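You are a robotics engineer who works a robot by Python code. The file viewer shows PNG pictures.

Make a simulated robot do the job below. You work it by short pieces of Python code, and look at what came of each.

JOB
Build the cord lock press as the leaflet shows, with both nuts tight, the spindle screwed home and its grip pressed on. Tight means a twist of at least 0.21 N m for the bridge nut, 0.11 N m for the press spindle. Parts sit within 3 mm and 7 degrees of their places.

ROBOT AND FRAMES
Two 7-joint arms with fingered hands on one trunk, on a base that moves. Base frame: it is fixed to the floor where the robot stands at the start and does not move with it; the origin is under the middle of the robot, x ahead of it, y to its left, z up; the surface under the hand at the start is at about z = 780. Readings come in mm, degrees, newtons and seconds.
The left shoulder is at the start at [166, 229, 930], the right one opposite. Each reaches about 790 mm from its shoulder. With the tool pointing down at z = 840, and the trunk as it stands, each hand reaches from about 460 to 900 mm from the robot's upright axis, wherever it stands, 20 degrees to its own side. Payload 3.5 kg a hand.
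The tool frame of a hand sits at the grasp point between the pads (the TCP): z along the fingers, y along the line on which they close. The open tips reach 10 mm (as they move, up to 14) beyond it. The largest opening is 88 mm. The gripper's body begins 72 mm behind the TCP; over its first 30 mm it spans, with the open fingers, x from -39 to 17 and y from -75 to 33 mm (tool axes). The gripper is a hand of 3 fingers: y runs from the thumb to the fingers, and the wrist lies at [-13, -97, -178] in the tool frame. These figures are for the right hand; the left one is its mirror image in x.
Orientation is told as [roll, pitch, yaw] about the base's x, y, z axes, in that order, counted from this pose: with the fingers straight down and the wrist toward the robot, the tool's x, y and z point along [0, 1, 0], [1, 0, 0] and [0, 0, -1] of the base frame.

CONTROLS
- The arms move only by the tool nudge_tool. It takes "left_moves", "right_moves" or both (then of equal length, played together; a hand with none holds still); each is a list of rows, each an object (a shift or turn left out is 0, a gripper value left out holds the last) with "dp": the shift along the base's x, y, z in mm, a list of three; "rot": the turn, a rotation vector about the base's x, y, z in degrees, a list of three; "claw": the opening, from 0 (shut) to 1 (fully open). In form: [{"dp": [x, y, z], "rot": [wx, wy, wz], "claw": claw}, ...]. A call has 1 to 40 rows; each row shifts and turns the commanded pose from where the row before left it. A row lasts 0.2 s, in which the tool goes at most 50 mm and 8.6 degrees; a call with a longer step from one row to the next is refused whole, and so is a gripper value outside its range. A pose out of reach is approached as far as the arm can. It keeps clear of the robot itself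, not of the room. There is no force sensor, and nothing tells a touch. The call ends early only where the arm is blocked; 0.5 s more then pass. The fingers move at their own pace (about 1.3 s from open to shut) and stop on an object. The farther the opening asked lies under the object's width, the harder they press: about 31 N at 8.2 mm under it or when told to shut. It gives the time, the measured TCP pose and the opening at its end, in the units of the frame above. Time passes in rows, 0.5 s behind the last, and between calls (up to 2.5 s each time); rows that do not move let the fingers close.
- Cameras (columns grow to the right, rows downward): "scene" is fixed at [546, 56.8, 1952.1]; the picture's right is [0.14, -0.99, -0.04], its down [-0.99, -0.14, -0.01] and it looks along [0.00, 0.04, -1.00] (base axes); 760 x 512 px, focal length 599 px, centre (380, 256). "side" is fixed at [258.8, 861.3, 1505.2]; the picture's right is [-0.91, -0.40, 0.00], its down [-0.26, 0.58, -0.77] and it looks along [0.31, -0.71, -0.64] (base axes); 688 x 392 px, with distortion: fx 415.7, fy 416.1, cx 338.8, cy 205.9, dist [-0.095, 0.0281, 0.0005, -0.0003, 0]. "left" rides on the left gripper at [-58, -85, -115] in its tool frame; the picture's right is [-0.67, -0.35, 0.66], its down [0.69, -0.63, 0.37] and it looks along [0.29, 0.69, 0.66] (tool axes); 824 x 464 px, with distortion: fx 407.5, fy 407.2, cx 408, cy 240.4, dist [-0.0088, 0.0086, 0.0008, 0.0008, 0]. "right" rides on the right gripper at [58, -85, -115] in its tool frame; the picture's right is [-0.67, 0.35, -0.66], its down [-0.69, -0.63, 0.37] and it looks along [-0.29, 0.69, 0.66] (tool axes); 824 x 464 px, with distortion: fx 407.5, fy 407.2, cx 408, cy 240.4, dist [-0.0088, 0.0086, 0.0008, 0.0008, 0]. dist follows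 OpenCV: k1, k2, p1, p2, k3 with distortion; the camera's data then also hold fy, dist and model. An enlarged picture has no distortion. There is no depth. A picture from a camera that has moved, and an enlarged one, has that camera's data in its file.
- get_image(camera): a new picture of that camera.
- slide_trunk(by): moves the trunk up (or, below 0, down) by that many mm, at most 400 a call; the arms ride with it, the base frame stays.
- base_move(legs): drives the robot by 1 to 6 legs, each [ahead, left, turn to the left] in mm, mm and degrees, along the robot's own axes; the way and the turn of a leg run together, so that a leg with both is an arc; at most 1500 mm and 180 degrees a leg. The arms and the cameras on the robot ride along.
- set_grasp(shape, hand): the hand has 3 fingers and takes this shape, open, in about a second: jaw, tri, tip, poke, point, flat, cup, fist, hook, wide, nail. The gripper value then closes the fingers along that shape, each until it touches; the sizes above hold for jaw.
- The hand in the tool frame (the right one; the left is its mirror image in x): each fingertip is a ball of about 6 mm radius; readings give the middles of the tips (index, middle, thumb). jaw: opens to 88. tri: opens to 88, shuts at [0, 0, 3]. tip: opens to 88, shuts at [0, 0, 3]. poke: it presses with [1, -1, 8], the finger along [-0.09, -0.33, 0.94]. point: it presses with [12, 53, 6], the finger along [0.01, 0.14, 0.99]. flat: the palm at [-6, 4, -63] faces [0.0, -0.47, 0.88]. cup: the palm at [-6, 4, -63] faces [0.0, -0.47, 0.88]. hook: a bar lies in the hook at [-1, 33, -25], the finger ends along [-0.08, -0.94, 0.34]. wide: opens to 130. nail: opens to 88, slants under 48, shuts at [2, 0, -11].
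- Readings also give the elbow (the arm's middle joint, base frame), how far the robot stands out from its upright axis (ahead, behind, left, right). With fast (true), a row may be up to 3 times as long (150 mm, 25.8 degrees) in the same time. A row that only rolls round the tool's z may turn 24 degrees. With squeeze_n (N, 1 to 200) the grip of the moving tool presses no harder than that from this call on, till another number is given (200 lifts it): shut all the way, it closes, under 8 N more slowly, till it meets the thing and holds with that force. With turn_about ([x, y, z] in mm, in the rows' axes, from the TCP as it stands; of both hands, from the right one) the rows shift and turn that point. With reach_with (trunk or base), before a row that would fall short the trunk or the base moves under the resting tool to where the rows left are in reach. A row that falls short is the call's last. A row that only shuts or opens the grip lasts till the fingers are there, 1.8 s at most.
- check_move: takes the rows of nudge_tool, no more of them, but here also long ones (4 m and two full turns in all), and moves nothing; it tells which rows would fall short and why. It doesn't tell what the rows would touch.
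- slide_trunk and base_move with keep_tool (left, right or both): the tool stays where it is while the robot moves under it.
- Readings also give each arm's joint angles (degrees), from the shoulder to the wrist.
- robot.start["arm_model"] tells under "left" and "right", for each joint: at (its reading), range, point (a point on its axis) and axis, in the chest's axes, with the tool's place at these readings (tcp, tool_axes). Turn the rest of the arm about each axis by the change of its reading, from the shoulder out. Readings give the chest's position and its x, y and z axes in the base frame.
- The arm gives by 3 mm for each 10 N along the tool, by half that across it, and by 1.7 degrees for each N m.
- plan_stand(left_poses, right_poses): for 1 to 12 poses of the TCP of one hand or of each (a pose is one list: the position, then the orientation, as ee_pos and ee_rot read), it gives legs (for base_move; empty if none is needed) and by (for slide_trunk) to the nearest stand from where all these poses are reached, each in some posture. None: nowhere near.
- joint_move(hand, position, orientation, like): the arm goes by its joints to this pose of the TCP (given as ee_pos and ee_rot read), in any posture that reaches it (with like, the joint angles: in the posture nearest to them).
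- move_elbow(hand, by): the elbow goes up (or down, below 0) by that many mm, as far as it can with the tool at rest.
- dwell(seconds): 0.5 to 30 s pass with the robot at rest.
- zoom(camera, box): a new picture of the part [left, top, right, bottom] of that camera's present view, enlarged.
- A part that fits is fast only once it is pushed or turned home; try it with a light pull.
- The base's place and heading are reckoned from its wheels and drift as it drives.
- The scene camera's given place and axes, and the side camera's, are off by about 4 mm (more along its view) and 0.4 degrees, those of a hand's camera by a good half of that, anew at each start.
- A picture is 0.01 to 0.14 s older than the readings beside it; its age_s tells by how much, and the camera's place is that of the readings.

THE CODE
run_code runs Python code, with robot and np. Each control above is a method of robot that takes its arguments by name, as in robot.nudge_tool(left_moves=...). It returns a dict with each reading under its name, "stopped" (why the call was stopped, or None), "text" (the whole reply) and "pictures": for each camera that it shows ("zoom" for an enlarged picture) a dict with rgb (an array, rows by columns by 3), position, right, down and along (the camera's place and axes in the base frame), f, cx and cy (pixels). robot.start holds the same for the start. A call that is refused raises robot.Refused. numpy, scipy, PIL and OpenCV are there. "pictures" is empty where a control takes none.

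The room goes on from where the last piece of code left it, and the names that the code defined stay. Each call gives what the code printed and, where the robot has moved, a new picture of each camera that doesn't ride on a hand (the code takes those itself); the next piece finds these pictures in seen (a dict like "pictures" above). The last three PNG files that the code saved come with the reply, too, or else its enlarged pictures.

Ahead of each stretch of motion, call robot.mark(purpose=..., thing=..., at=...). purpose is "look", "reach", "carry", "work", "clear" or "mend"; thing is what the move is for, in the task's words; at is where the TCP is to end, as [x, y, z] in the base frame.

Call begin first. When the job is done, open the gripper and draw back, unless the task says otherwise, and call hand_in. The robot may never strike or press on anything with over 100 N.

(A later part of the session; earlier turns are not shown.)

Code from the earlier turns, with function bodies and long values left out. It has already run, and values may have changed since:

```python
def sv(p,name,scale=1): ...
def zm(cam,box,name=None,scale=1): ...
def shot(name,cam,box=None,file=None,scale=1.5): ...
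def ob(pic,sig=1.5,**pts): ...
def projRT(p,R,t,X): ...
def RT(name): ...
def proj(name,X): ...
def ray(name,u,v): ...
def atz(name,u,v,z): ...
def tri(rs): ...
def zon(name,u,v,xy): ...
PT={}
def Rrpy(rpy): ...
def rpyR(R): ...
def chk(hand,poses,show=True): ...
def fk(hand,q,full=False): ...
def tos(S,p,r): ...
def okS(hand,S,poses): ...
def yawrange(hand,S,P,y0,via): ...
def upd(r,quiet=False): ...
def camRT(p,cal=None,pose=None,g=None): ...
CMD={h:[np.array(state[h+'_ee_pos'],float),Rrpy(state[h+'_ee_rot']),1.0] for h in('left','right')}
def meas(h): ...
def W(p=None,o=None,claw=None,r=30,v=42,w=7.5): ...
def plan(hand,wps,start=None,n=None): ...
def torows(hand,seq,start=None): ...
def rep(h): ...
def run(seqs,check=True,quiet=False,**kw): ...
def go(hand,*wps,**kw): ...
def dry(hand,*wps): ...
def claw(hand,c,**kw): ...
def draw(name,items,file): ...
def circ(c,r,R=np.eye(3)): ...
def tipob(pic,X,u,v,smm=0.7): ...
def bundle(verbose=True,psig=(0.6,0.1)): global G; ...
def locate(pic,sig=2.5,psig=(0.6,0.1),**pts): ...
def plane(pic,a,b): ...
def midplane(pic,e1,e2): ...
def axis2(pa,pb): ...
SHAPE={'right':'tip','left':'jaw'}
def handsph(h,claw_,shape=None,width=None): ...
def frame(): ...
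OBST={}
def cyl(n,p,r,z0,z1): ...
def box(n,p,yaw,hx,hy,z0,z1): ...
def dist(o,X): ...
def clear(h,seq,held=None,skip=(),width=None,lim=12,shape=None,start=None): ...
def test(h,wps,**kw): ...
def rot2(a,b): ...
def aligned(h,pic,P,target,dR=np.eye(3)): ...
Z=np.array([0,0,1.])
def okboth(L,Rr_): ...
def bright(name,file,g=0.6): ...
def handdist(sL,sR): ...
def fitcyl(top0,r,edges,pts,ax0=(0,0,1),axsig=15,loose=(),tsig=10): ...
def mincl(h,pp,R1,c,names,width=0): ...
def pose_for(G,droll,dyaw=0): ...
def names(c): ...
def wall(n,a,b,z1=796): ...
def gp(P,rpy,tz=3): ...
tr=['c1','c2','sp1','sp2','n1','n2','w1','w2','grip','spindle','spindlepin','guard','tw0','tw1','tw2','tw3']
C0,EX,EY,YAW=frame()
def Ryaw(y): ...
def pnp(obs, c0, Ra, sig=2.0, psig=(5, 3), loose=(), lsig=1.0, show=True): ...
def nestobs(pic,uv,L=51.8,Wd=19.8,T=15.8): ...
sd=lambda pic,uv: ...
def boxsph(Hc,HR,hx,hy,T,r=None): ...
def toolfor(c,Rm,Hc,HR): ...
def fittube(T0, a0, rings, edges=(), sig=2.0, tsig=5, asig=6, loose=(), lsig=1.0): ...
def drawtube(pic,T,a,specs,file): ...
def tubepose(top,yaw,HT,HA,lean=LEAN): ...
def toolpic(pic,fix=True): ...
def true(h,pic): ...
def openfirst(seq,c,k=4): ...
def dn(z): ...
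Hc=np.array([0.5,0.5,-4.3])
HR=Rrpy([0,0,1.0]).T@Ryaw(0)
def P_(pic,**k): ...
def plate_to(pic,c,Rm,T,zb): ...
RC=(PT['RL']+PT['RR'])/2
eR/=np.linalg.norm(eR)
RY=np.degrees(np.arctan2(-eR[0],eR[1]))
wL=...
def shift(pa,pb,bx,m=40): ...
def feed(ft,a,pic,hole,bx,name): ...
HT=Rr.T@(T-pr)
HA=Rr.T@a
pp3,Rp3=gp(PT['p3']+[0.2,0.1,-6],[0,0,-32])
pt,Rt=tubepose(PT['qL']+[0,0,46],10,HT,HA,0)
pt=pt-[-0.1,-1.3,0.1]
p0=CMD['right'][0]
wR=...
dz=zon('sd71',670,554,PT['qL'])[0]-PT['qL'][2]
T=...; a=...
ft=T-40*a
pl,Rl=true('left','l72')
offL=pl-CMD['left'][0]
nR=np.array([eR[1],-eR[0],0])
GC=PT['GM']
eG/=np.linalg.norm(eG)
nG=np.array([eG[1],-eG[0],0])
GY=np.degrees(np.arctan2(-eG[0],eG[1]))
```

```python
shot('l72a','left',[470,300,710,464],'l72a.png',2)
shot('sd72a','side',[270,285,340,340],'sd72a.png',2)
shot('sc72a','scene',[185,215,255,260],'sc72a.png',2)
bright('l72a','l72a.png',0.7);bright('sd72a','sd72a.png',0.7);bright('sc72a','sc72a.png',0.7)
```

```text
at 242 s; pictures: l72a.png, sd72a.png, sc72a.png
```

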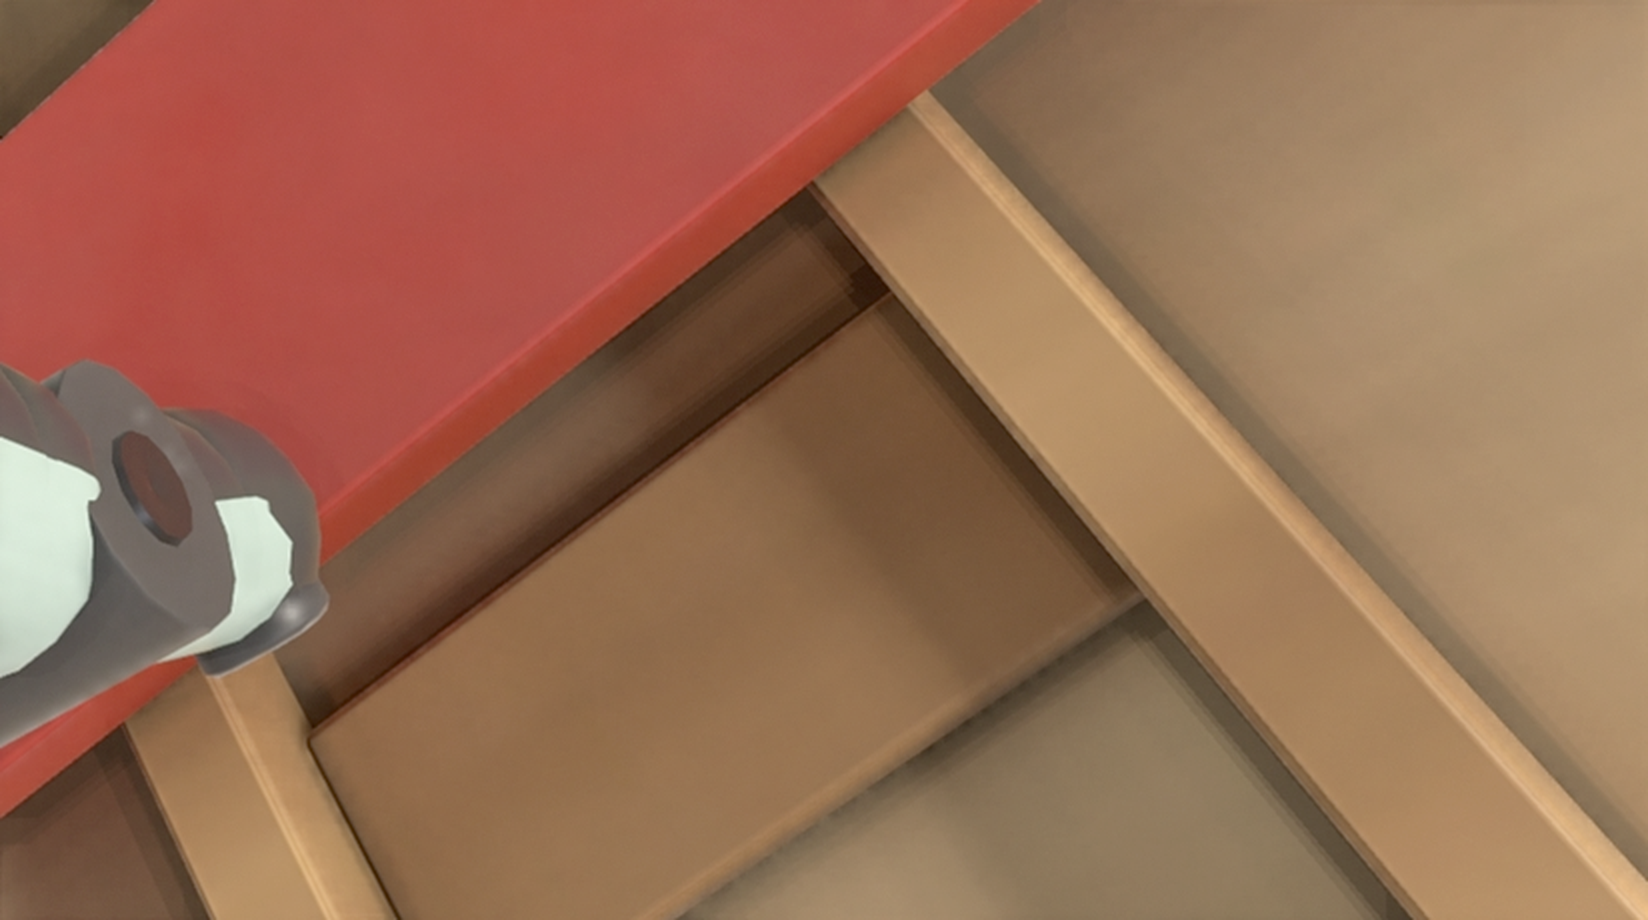

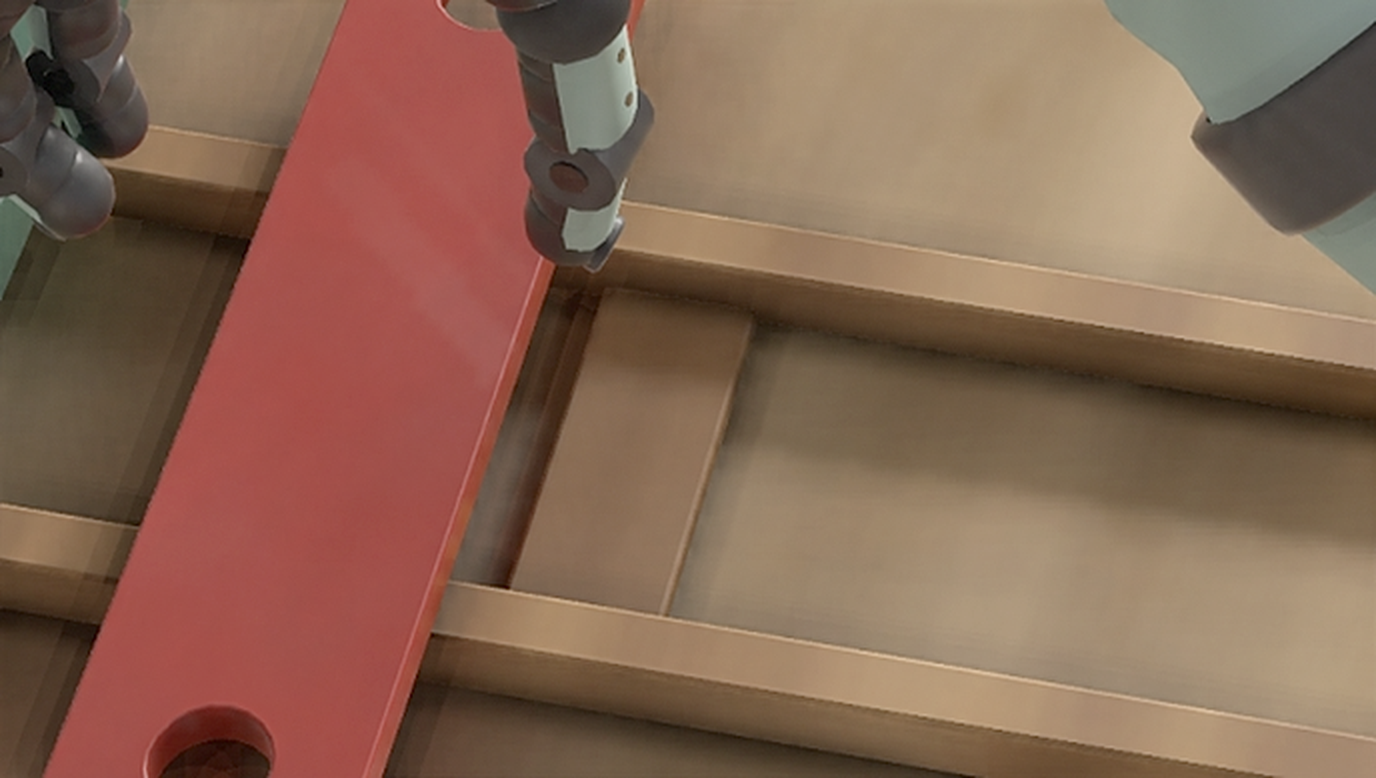

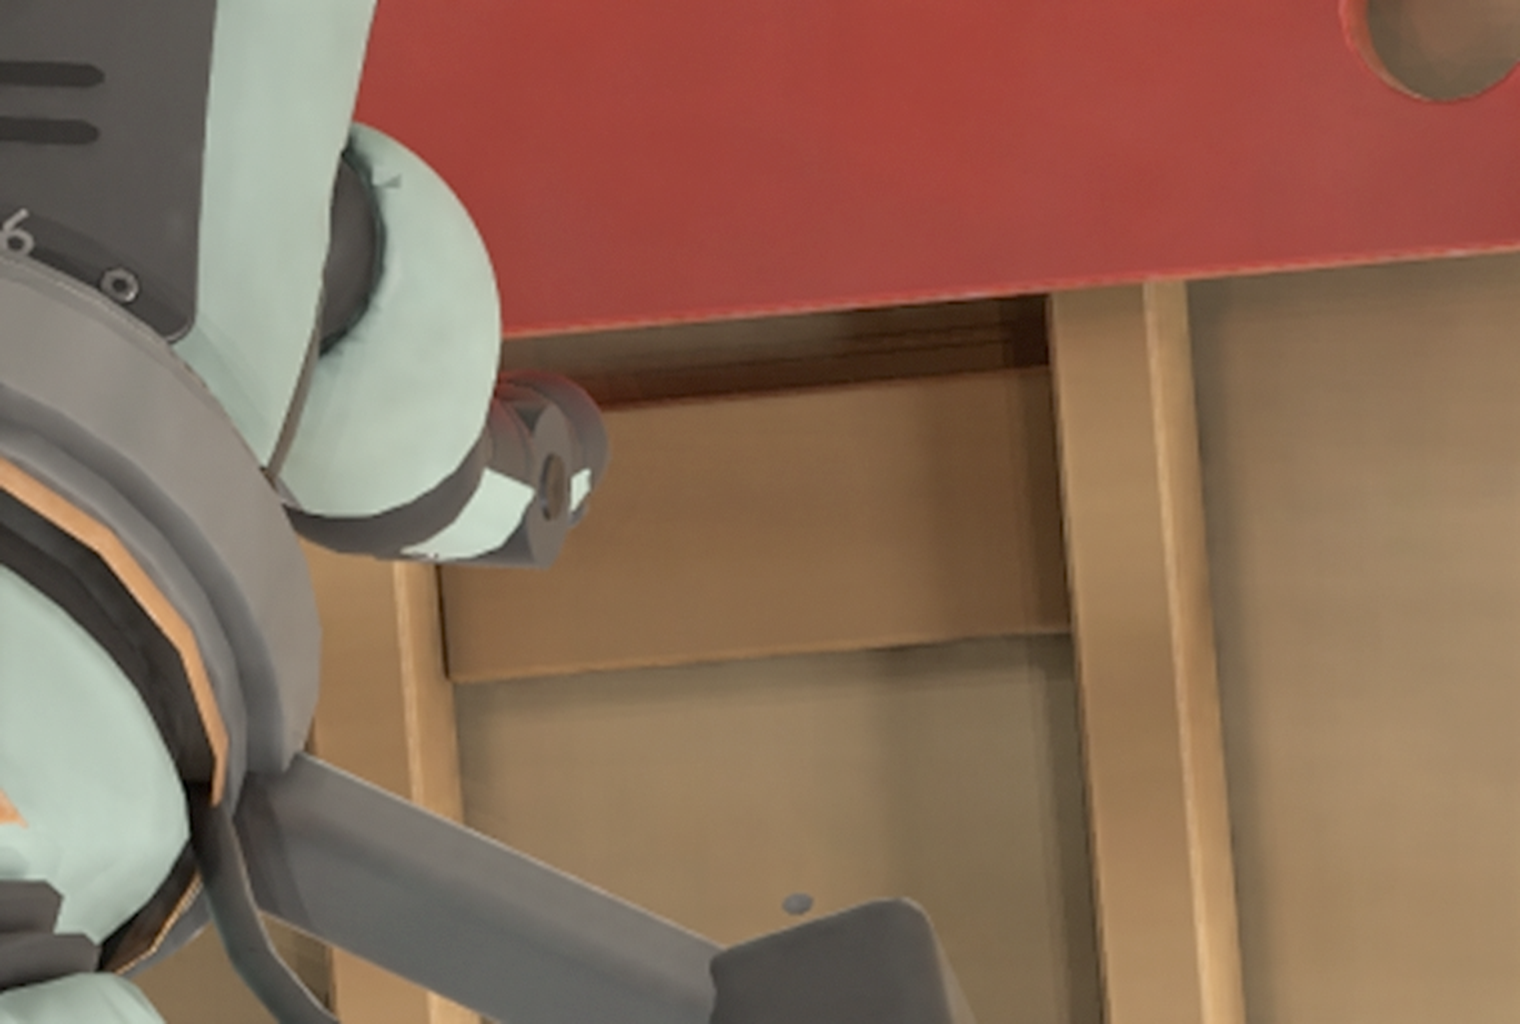

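```python
cyl('qL',PT['qL'],8.4,875,887.3)
gR=RC+[0,0,-2.5]-0.5*eR;offL=np.array([1.3,0.5,-1.1])
p0=CMD['right'][0]
hw1=np.array([*PT['w1'][:2],835.])
wR=[W(p0+[0,0,2.5],claw=0.31,v=1.3,r=0),W(p0+[0,0,26],v=12,r=10),W([578,130,940],[0,0,14],r=30,v=30),W([720,-40,935],[0,0,50],r=60),W(hw1+[0,10,55],[0,0,85],claw=0.6,r=25),W(hw1,v=22)]
sR=openfirst(plan('right',wR),0.31,5);clear('right',sR,lim=20)
sL=plan('left',[W(gR-offL,[0,0,RY],claw=0.64,v=6)],n=len(sR));clear('left',sL)
robot.mark(purpose='reach',thing='red plate (left hand), first washer (right hand)',at=gR.tolist())
run({'left':sL,'right':sR})
shot('l73','left',None,'l73.png',2)
shot('sd73','side',[335,165,400,225],'sd73.png',1.5)
```

```text
rows 20 near: {'silverP': (-2.1, 'thumb', 0), 'qM': (8.7, 'middle', 2), 'qL': (4.1, 'index', 2)}
rows 20 near: {'red': (5.3, 'index', 19), 'green': (9.2, 'middle', 19), 'table': (9.2, 'thumb', 19)}
left t 248.0 pos [575.6 427.5 798.7] rot [0.1, -0.1, 12.9] err [ 0.3 -1.3  1. ] [ 0.1 -0.1  0. ] w 57.4 tips [[-4.9, 35.0, 3.7], [9.4, 34.8, 4.4], [0.2, -35.0, 2.3]]
right t 248.0 pos [ 816.8 -201.9  834.6] rot [0.1, -0.1, 85.0] err [ 2.8 -1.7 -0.4] [0.1 0.1 0. ] w 53.1 tips [[6.6, 32.4, 3.4], [-7.8, 32.1, 3.7], [0.3, -33.1, 3.0]]
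at 248 s; pictures: scene, side, l73.png, sd73.png
```

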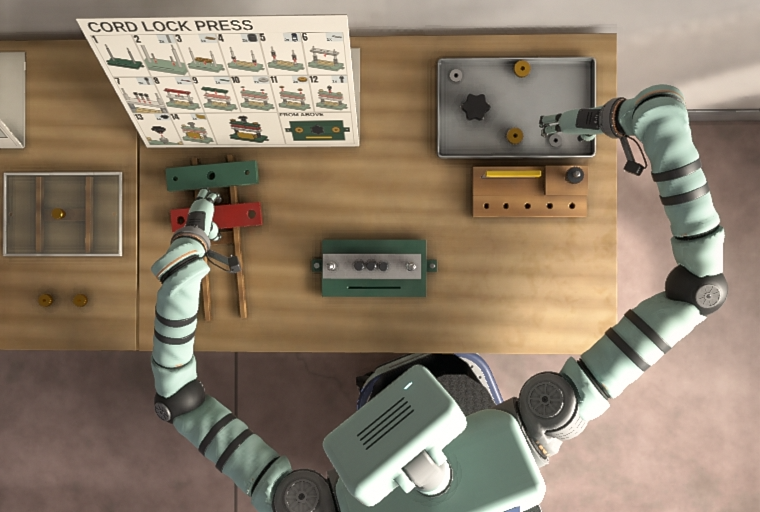

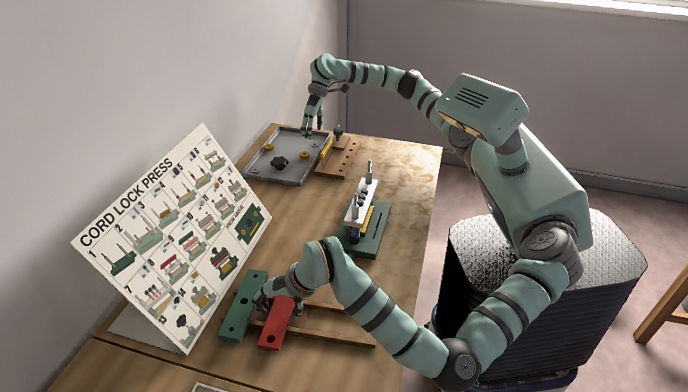

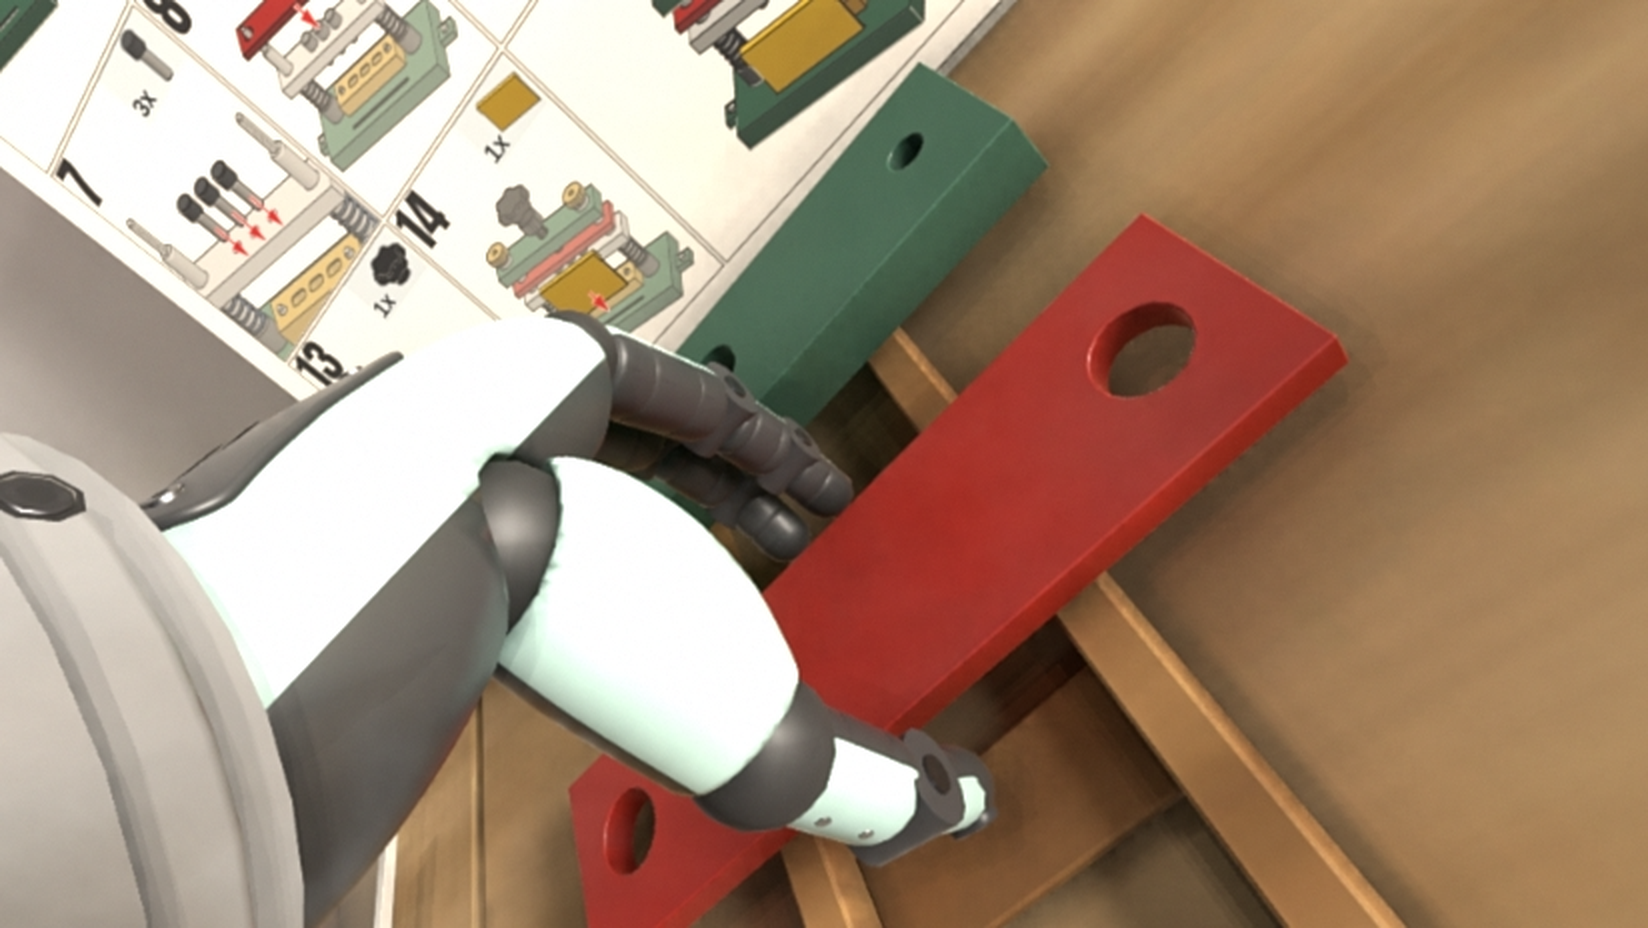

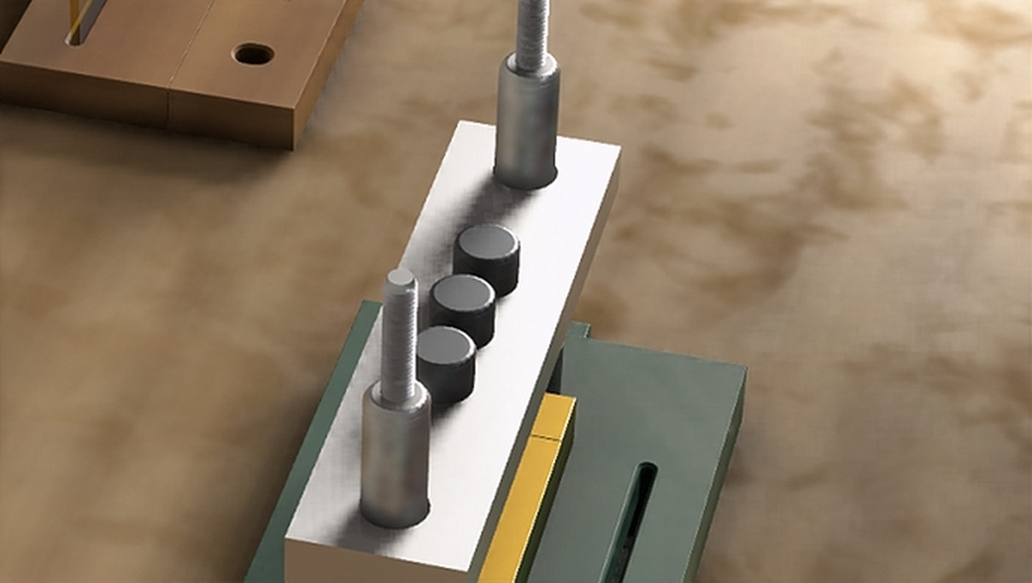

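```python
locate('l73',2.0,(1.2,0.15),RR=(1142,350),RL=(629,830),GR=(905,151))
pl,Rl=true('left','l73');ct=Rl.T@(RC-pl);print(pl-CMD['left'][0],'plate centre in tool',ct)
assert abs(ct[0]-0.5)<1.5 and abs(ct[2]+2.5)<1.3
Hc=np.array([0.0,0.3,-2.5]);HR=Rrpy([0,0,0]).T@Ryaw(0)
pt,Rt=toolfor([*C0[:2],943.2+8+8],Ryaw(YAW),Hc,HR);pt=pt-[1.0,-0.3,-0.5];print(pt,rpyR(Rt))
del OBST['red']
p0=CMD['left'][0]
wL=[W(p0+[0,0,28],v=8,r=12),W([562,375,932],r=60,v=30),W([540,290,975],r=40,v=30),W(pt+[0,18,12],Rt,r=14,v=28),W(pt,v=9)]
sL=test('left',wL,held=boxsph(Hc,HR,22,88,8),width=40,lim=25)
robot.mark(purpose='reach',thing='red plate',at=gR.tolist())
claw('left',0.0,squeeze_n=20)
robot.mark(purpose='carry',thing='red plate',at=pt.tolist())
run({'left':plan('left',wL)})
shot('l74','left',None,'l74.png',2)
shot('sc74','scene',[305,230,435,300],'sc74.png',2)
shot('sd74','side',[325,140,405,215],'sd74.png',2)
```

```text
locate [ 1.39  0.01 -0.69] res [-0.5 -0.2  0.8  0.1  0.  -0.1]
[ 1.73475286 -1.27856064  0.35405438] plate centre in tool [ 2.33233352 -0.02844779 -1.04230547]
Traceback (most recent call last):
  File "code154", line 3, in <module>
    assert abs(ct[0]-0.5)<1.5 and abs(ct[2]+2.5)<1.3
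           ^^^^^^^^^^^^^^^^^^^^^^^^^^^^^^^^^^^^^^^^^
AssertionError
at 248 s; pictures: none, as the robot has not moved
```

```python
tgt=CMD['left'][0]+Rl@(ct-[0.5,0,-2.5])
robot.mark(purpose='reach',thing='red plate',at=gR.tolist())
go('left',W(tgt,claw=0.56,v=1.5))
Hc=np.array([0.0,0.3,-2.5]);HR=Rrpy([0,0,0]).T@Ryaw(0)
pt,Rt=toolfor([*C0[:2],943.2+8+8],Ryaw(YAW),Hc,HR);pt=pt-[1.0,-0.3,-0.5];print(pt,rpyR(Rt))
del OBST['red']
p0=CMD['left'][0]
wL=[W(p0+[0,0,28],v=8,r=12),W([562,375,932],r=60,v=30),W([540,290,975],r=40,v=30),W(pt+[0,18,12],Rt,r=14,v=28),W(pt,v=9)]
sL=test('left',wL,held=boxsph(Hc,HR,22,88,8),width=40,lim=25)
claw('left',0.0,squeeze_n=20)
robot.mark(purpose='carry',thing='red plate',at=pt.tolist())
run({'left':plan('left',wL)})
shot('l74','left',None,'l74.png',2)
shot('sc74','scene',[305,230,435,300],'sc74.png',2)
shot('sd74','side',[325,140,405,215],'sd74.png',2)
```

```text
left t 249.2 pos [575.9 431.4 796.2] rot [0.1, -0.1, 12.9] err [1.1 0.8 0. ] [ 0.1 -0.1  0. ] w 50.0 tips [[-4.5, 29.9, 4.6], [8.7, 30.3, 2.7], [0.4, -31.6, 2.8]]
[525.06191201 111.62001671 957.2       ] [0.         0.         7.99191551]
rows 21 near: {'table': (8.5, 'thumb', 0), 'green': (11.6, 'middle', 0), 'studL': (8.8, 'held', 20), 'studR': (8.9, 'held', 20)}
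every row is in reach
left t 250.5 pos [576.1 431.5 796. ] rot [0.1, -0.1, 12.9] err [ 1.3  0.9 -0.2] [ 0.1 -0.1  0. ] w 36.5 tips [[-5.1, 24.4, 2.9], [9.4, 26.5, 2.6], [0.0, -25.3, 2.7]]
left t 255.6 pos [526.  111.9 957. ] rot [-0.1, -0.2, 7.9] err [ 0.9  0.3 -0.2] [-0.1 -0.2 -0.1] w 34.8 tips [[-6.1, 24.8, 2.9], [9.2, 24.8, 3.7], [-0.8, -25.9, 3.2]]
at 256 s; pictures: scene, side, l74.png, sc74.png, sd74.png
```

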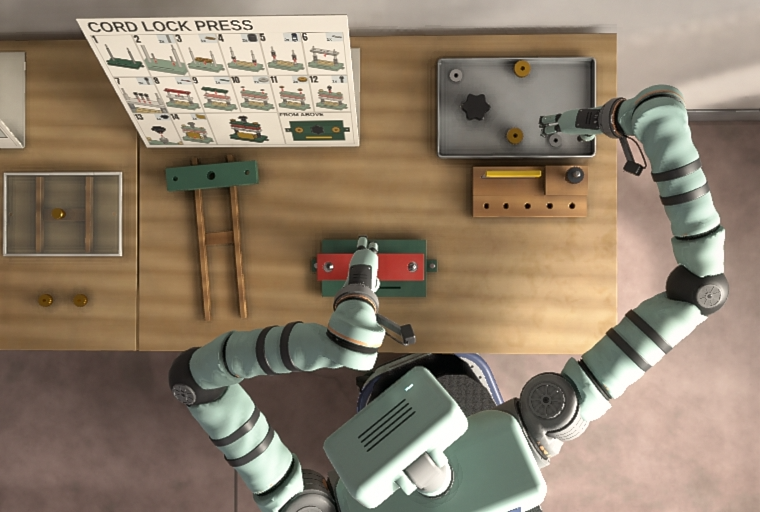

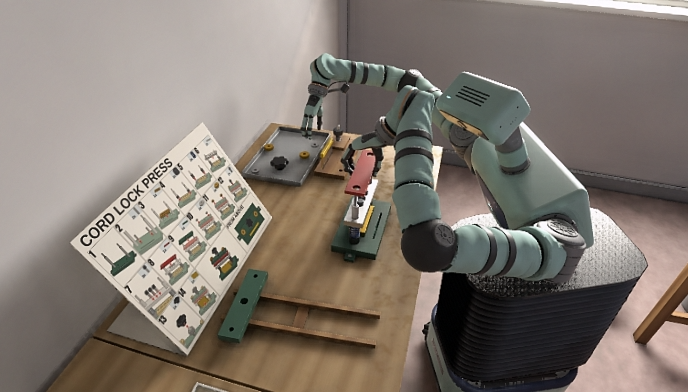

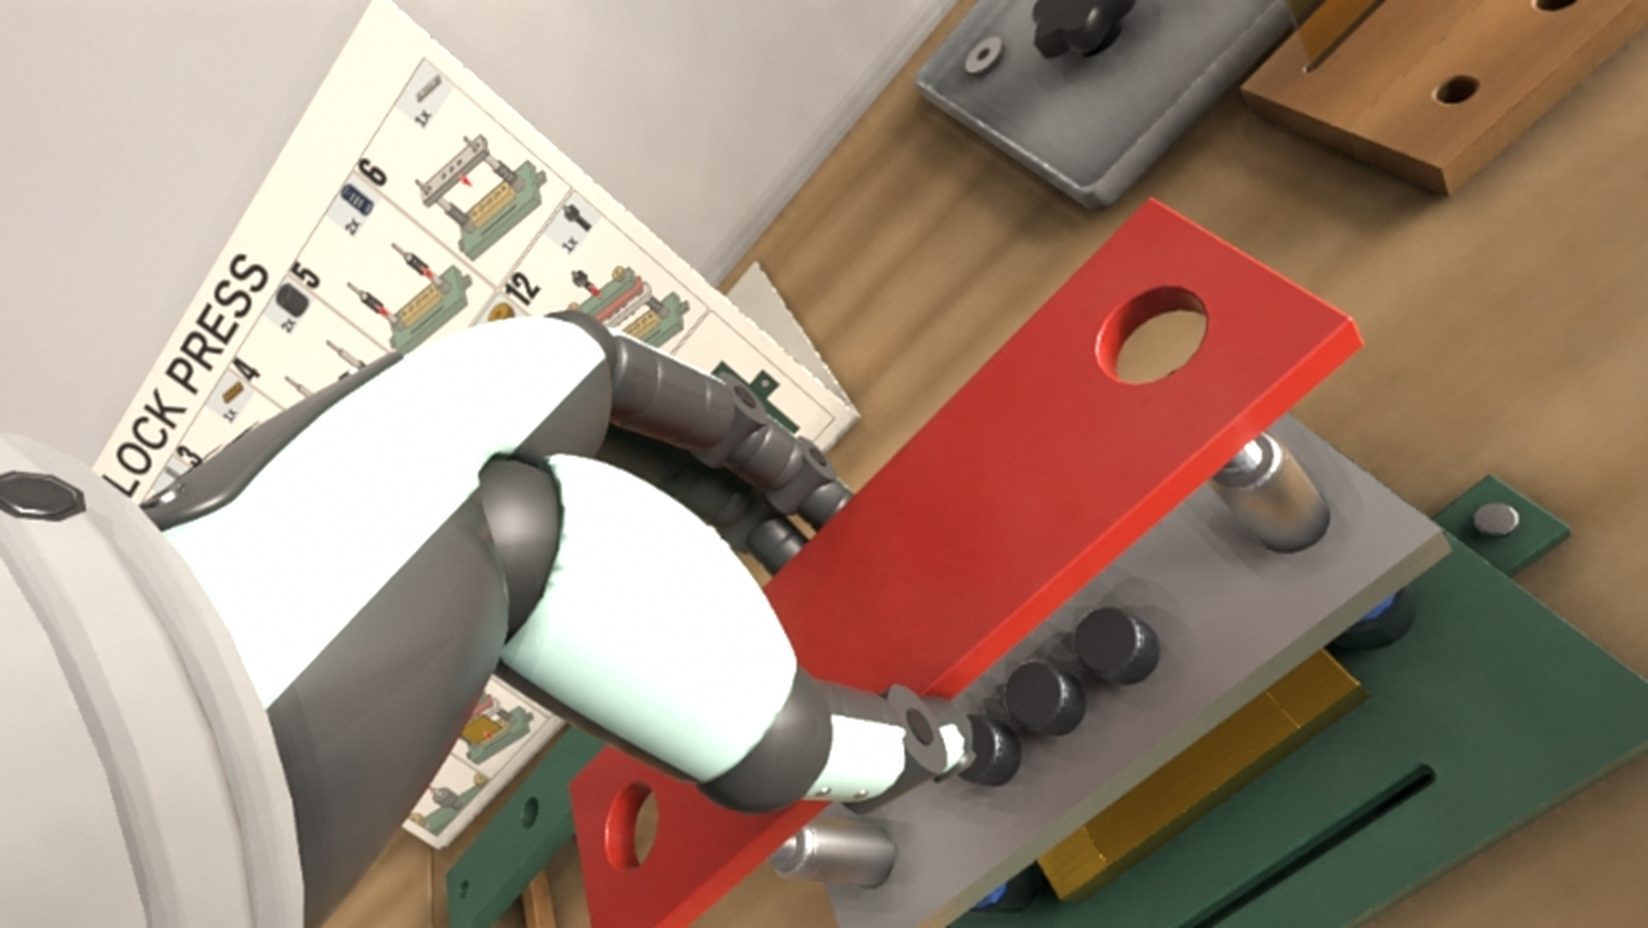

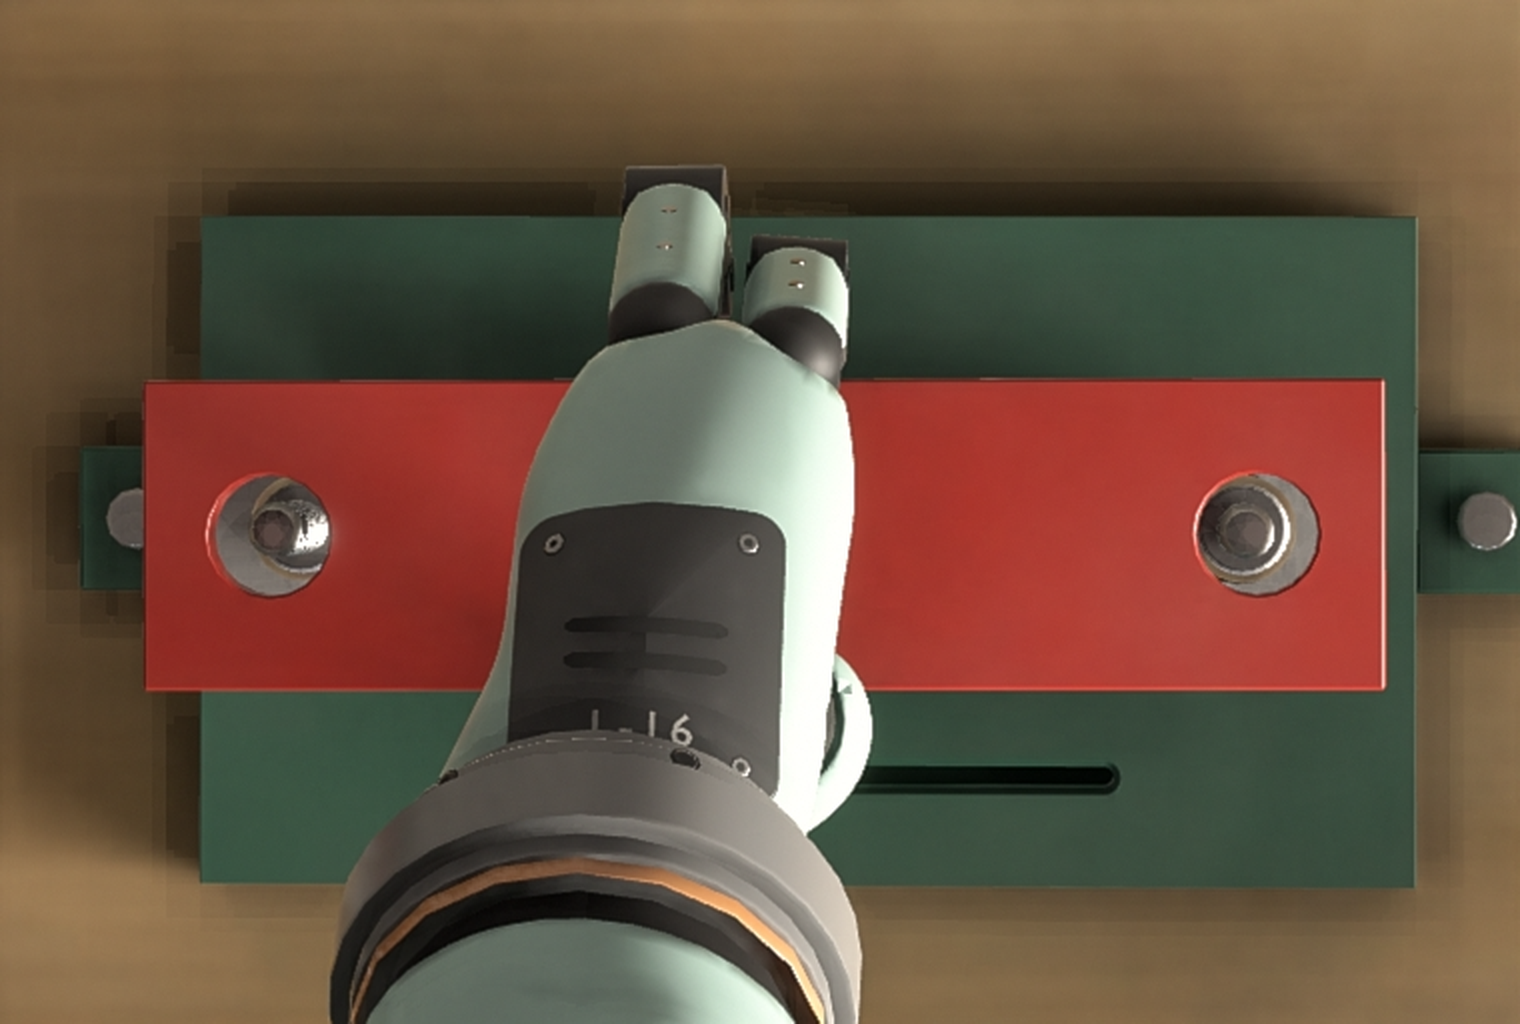

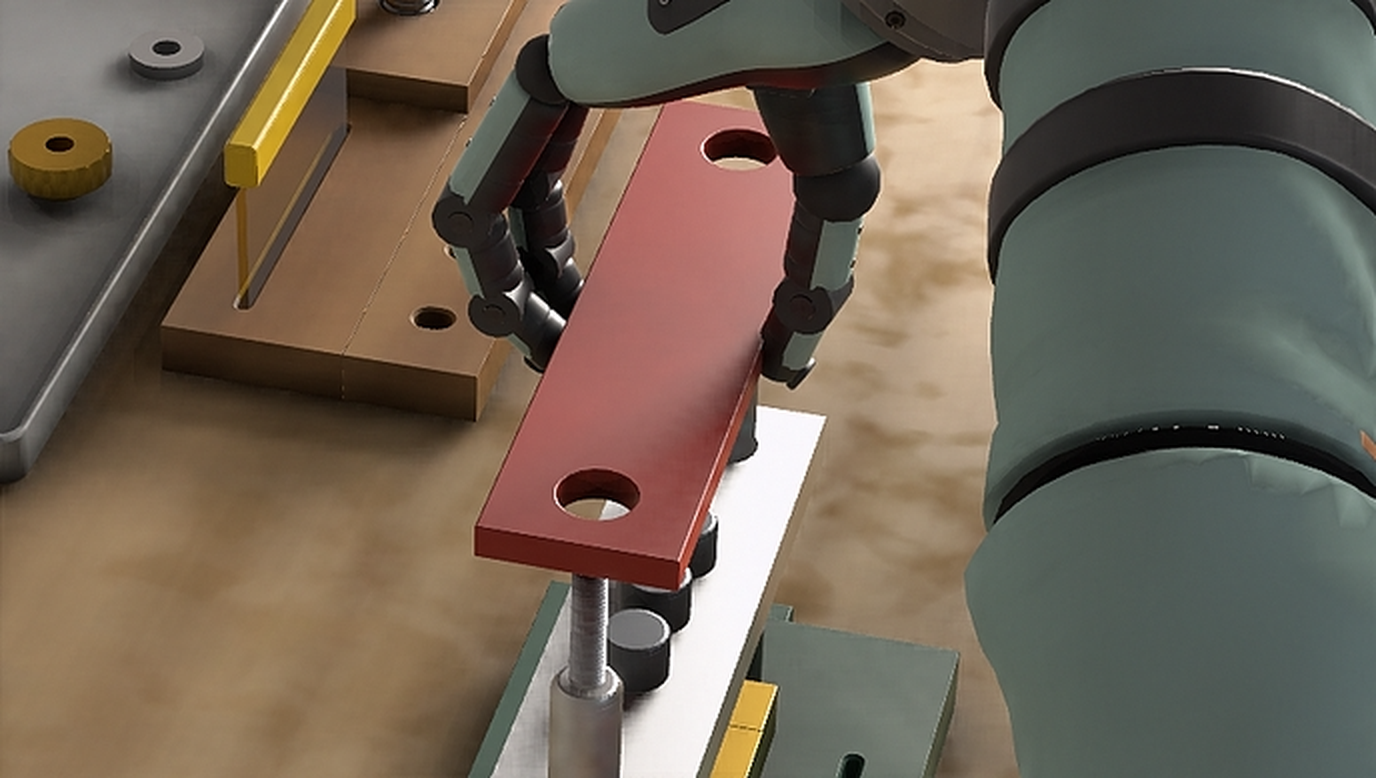

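```python
o=P_('sc74',hL=(268,535),hR=(1257,534),FL=(144,380),NL=(145,691),FR=(1386,378),NR=(1386,690))+P_('sd74',T=8,hL=(597,494),hR=(740,149),FL=(475,525),NL=(680,561),FLb=(475,556),NLb=(679,589),FR=(666,101))
ol=P_('l74',T=8,hR=(1152,334),hL=(631,825),FR=(1151,197),NR=(1355,319),NRb=(1364,343),FL=(569,785))
c74,R74=pnp(o+ol,C0+[0,0,160],Ryaw(YAW),loose=['l74'],lsig=1.5)
b=c74+R74@[0,0,-8];print(b-C0,b[2])
assert np.linalg.norm((b-C0)[:2])<3
pA,RA=plate_to('l74',c74,R74,8,947)
def dn(z): return pA+[0,0,z-947]
robot.mark(purpose='carry',thing='red plate',at=dn(887).tolist())
go('left',W(pA,RA,v=3,w=1.5,r=2),W(dn(913),v=9,r=1),W(dn(904),v=3,r=1),W(dn(887),v=6))
shot('l75','left',None,'l75.png',1.5)
shot('sd75','side',[325,160,405,235],'sd75.png',2)
```

```text
c [526.12 109.77 959.24] rpy [0.06 0.46 8.22] sd [0.1  0.11 0.23 0.15 0.48 0.06] res [ 1.1  0.1  0.1 -0.4 -0.1  0.3 -0.5 -0.4 -0.8 -0.4 -0.3 -0.5  0.6 -0.5  0.2  0.5  0.1  0.6  0.4 -0.6  0.1  0.3  0.3  0.6  0.3 -1.2 -1.   0.5 -0.1
 -0.2  0.1 -0.1 -0.4 -0.7  1.7  1.3 -0.3 -1.4] off [0.5 1.9 0.4]
[ -0.29928111  -1.59104814 152.28678351] 951.241159411106
left t 258.5 pos [525.1 113.5 894.2] rot [0.1, -0.6, 7.9] err [-0.2  0.3  1.2] [ 0.2 -0.1  0.1] w 34.8 tips [[-6.1, 24.8, 2.9], [9.2, 24.8, 3.7], [-0.8, -25.9, 3.2]]
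at 259 s; pictures: scene, side, l75.png, sd75.png
```

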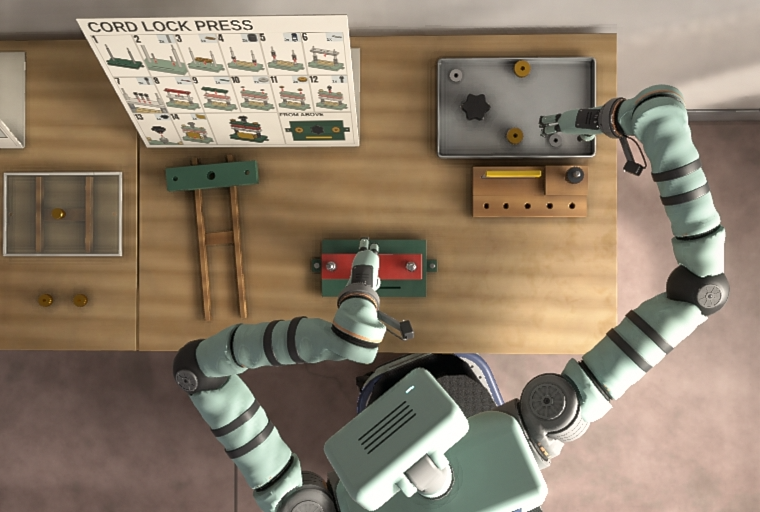

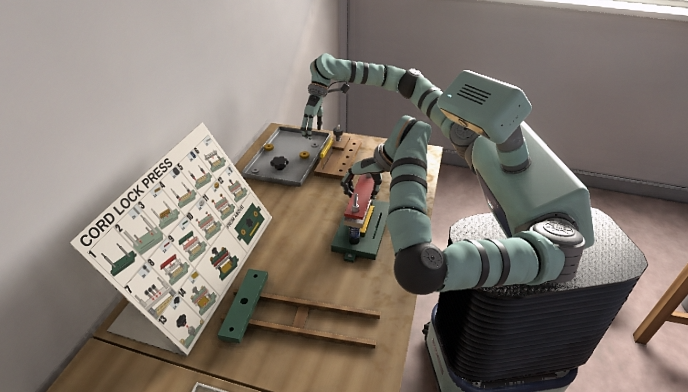

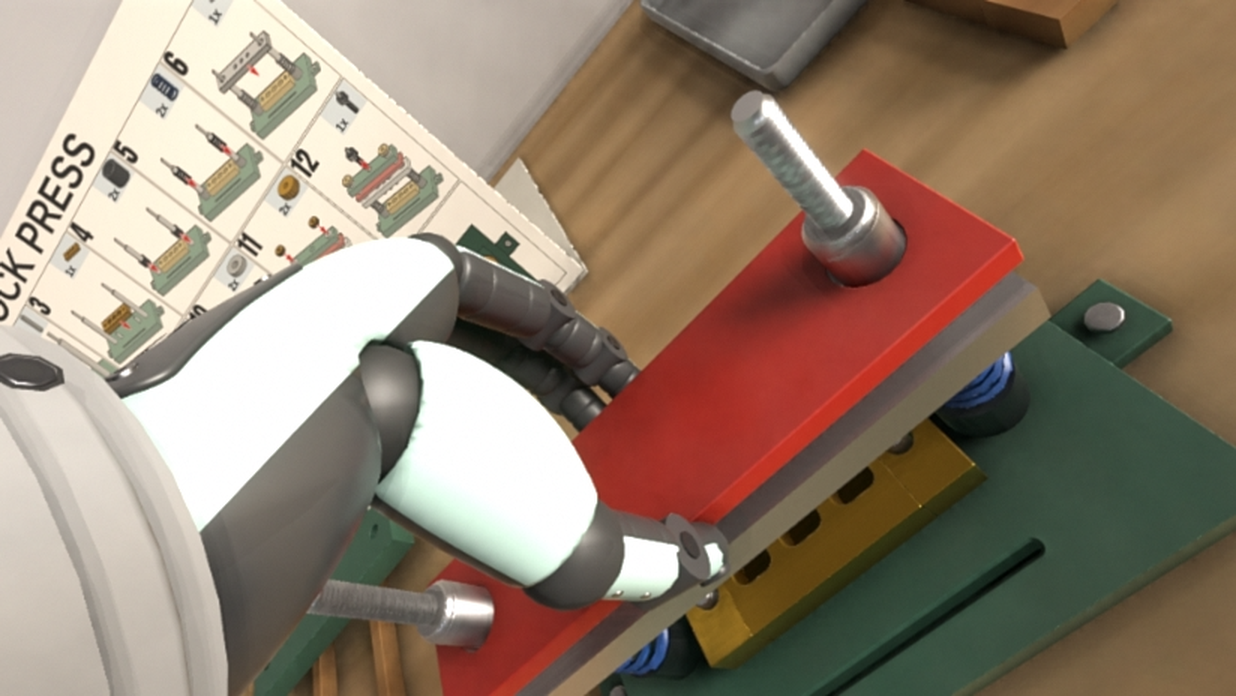

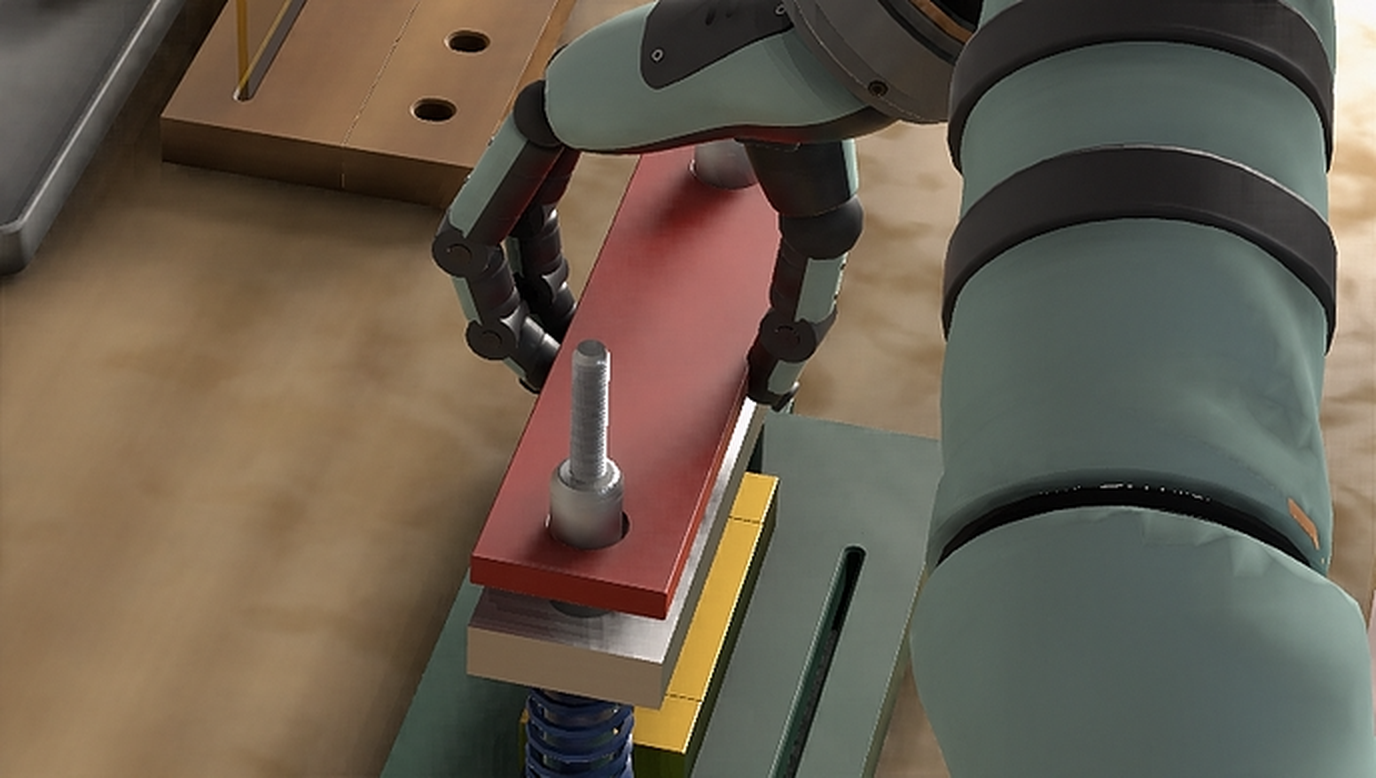

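```python
LBR=tri([ray('r65f',738,309),ray('r68f',757,328),ray('r71f',779,349),ray('l74',860,413),ray('l59',866,410)])
LTR=tri([ray('r53f',1296,28),ray('r49f',1342,17),ray('r56f',1325,33),ray('r46f',1327,21)])
LBL=tri([ray('r49f',349,118),ray('r56f',346,132),ray('r53f',499,68),ray('l74',438,848),ray('l59',446,833)])
print(LBR,LTR,LBL)
nL=np.cross(LTR-LBR,LBL-LBR);nL/=np.linalg.norm(nL);nL*=-np.sign(nL[0]);print(nL)
gG=GC+[0,0,-6.5]-0.5*eG
P_h,r_h,n_h=handsph('left',0.64);X=gG+P_h@Rrpy([0,0,GY]).T
d_=(X-LBR)@nL-r_h;print('leaflet clearance',d_.min(),n_h[d_.argmin()])
```

```text
[754.61069545 173.88914319 781.86272623] [ 901.68766209  194.52958524 1044.89774779] [690.83007715 582.14916418 790.32351138]
[-0.85881054 -0.14435466  0.49153452]
leaflet clearance 16.749910416623127 middle
at 259 s; pictures: none, as the robot has not moved
```

```python
box('redP',C0,YAW,22,88,887,895)
offL=np.array([1.6,-0.6,-0.2])
p0=CMD['left'][0]
robot.mark(purpose='clear',thing='red plate',at=(p0+[0,0,75]).tolist())
claw('left',0.64)
wL=[W(p0+[0,0,30],v=16,r=15),W(p0+[0,8,82],[0,0,9],v=30,r=25),W([575,290,962],[0,0,GY],r=60),W(gG-offL+[-6,-12,85],r=25),W(gG-offL+[0,0,30],v=22,r=5),W(gG-offL,v=9)]
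sL=test('left',wL,lim=20)
robot.mark(purpose='reach',thing='green bridge',at=gG.tolist())
run({'left':sL})
shot('l76','left',None,'l76.png',2)
shot('sd76','side',[335,165,400,235],'sd76.png',2)
```

```text
left t 259.9 pos [526.7 112.3 893.2] rot [0.1, -0.7, 7.9] err [ 1.4 -0.9  0.2] [ 0.2 -0.2  0.1] w 55.8 tips [[-5.8, 33.8, 3.2], [8.4, 34.2, 2.6], [0.0, -35.2, 1.7]]
rows 20 near: {'silverP': (13.9, 'thumb', 0), 'qM': (19.9, 'index', 0), 'redP': (5.4, 'index', 0), 'studL': (17.6, 'thumb', 5), 'green': (5.3, 'index', 19), 'table': (12.4, 'thumb', 19)}
every row is in reach
left t 264.2 pos [655.  447.5 800.9] rot [-0.1, 0.0, 12.7] err [ 2.  -0.3 -0. ] [-0.1 -0.  -0.1] w 55.7 tips [[-5.1, 33.5, 3.4], [8.4, 34.2, 2.6], [-0.2, -35.2, 3.7]]
at 264 s; pictures: scene, side, l76.png, sd76.png
```

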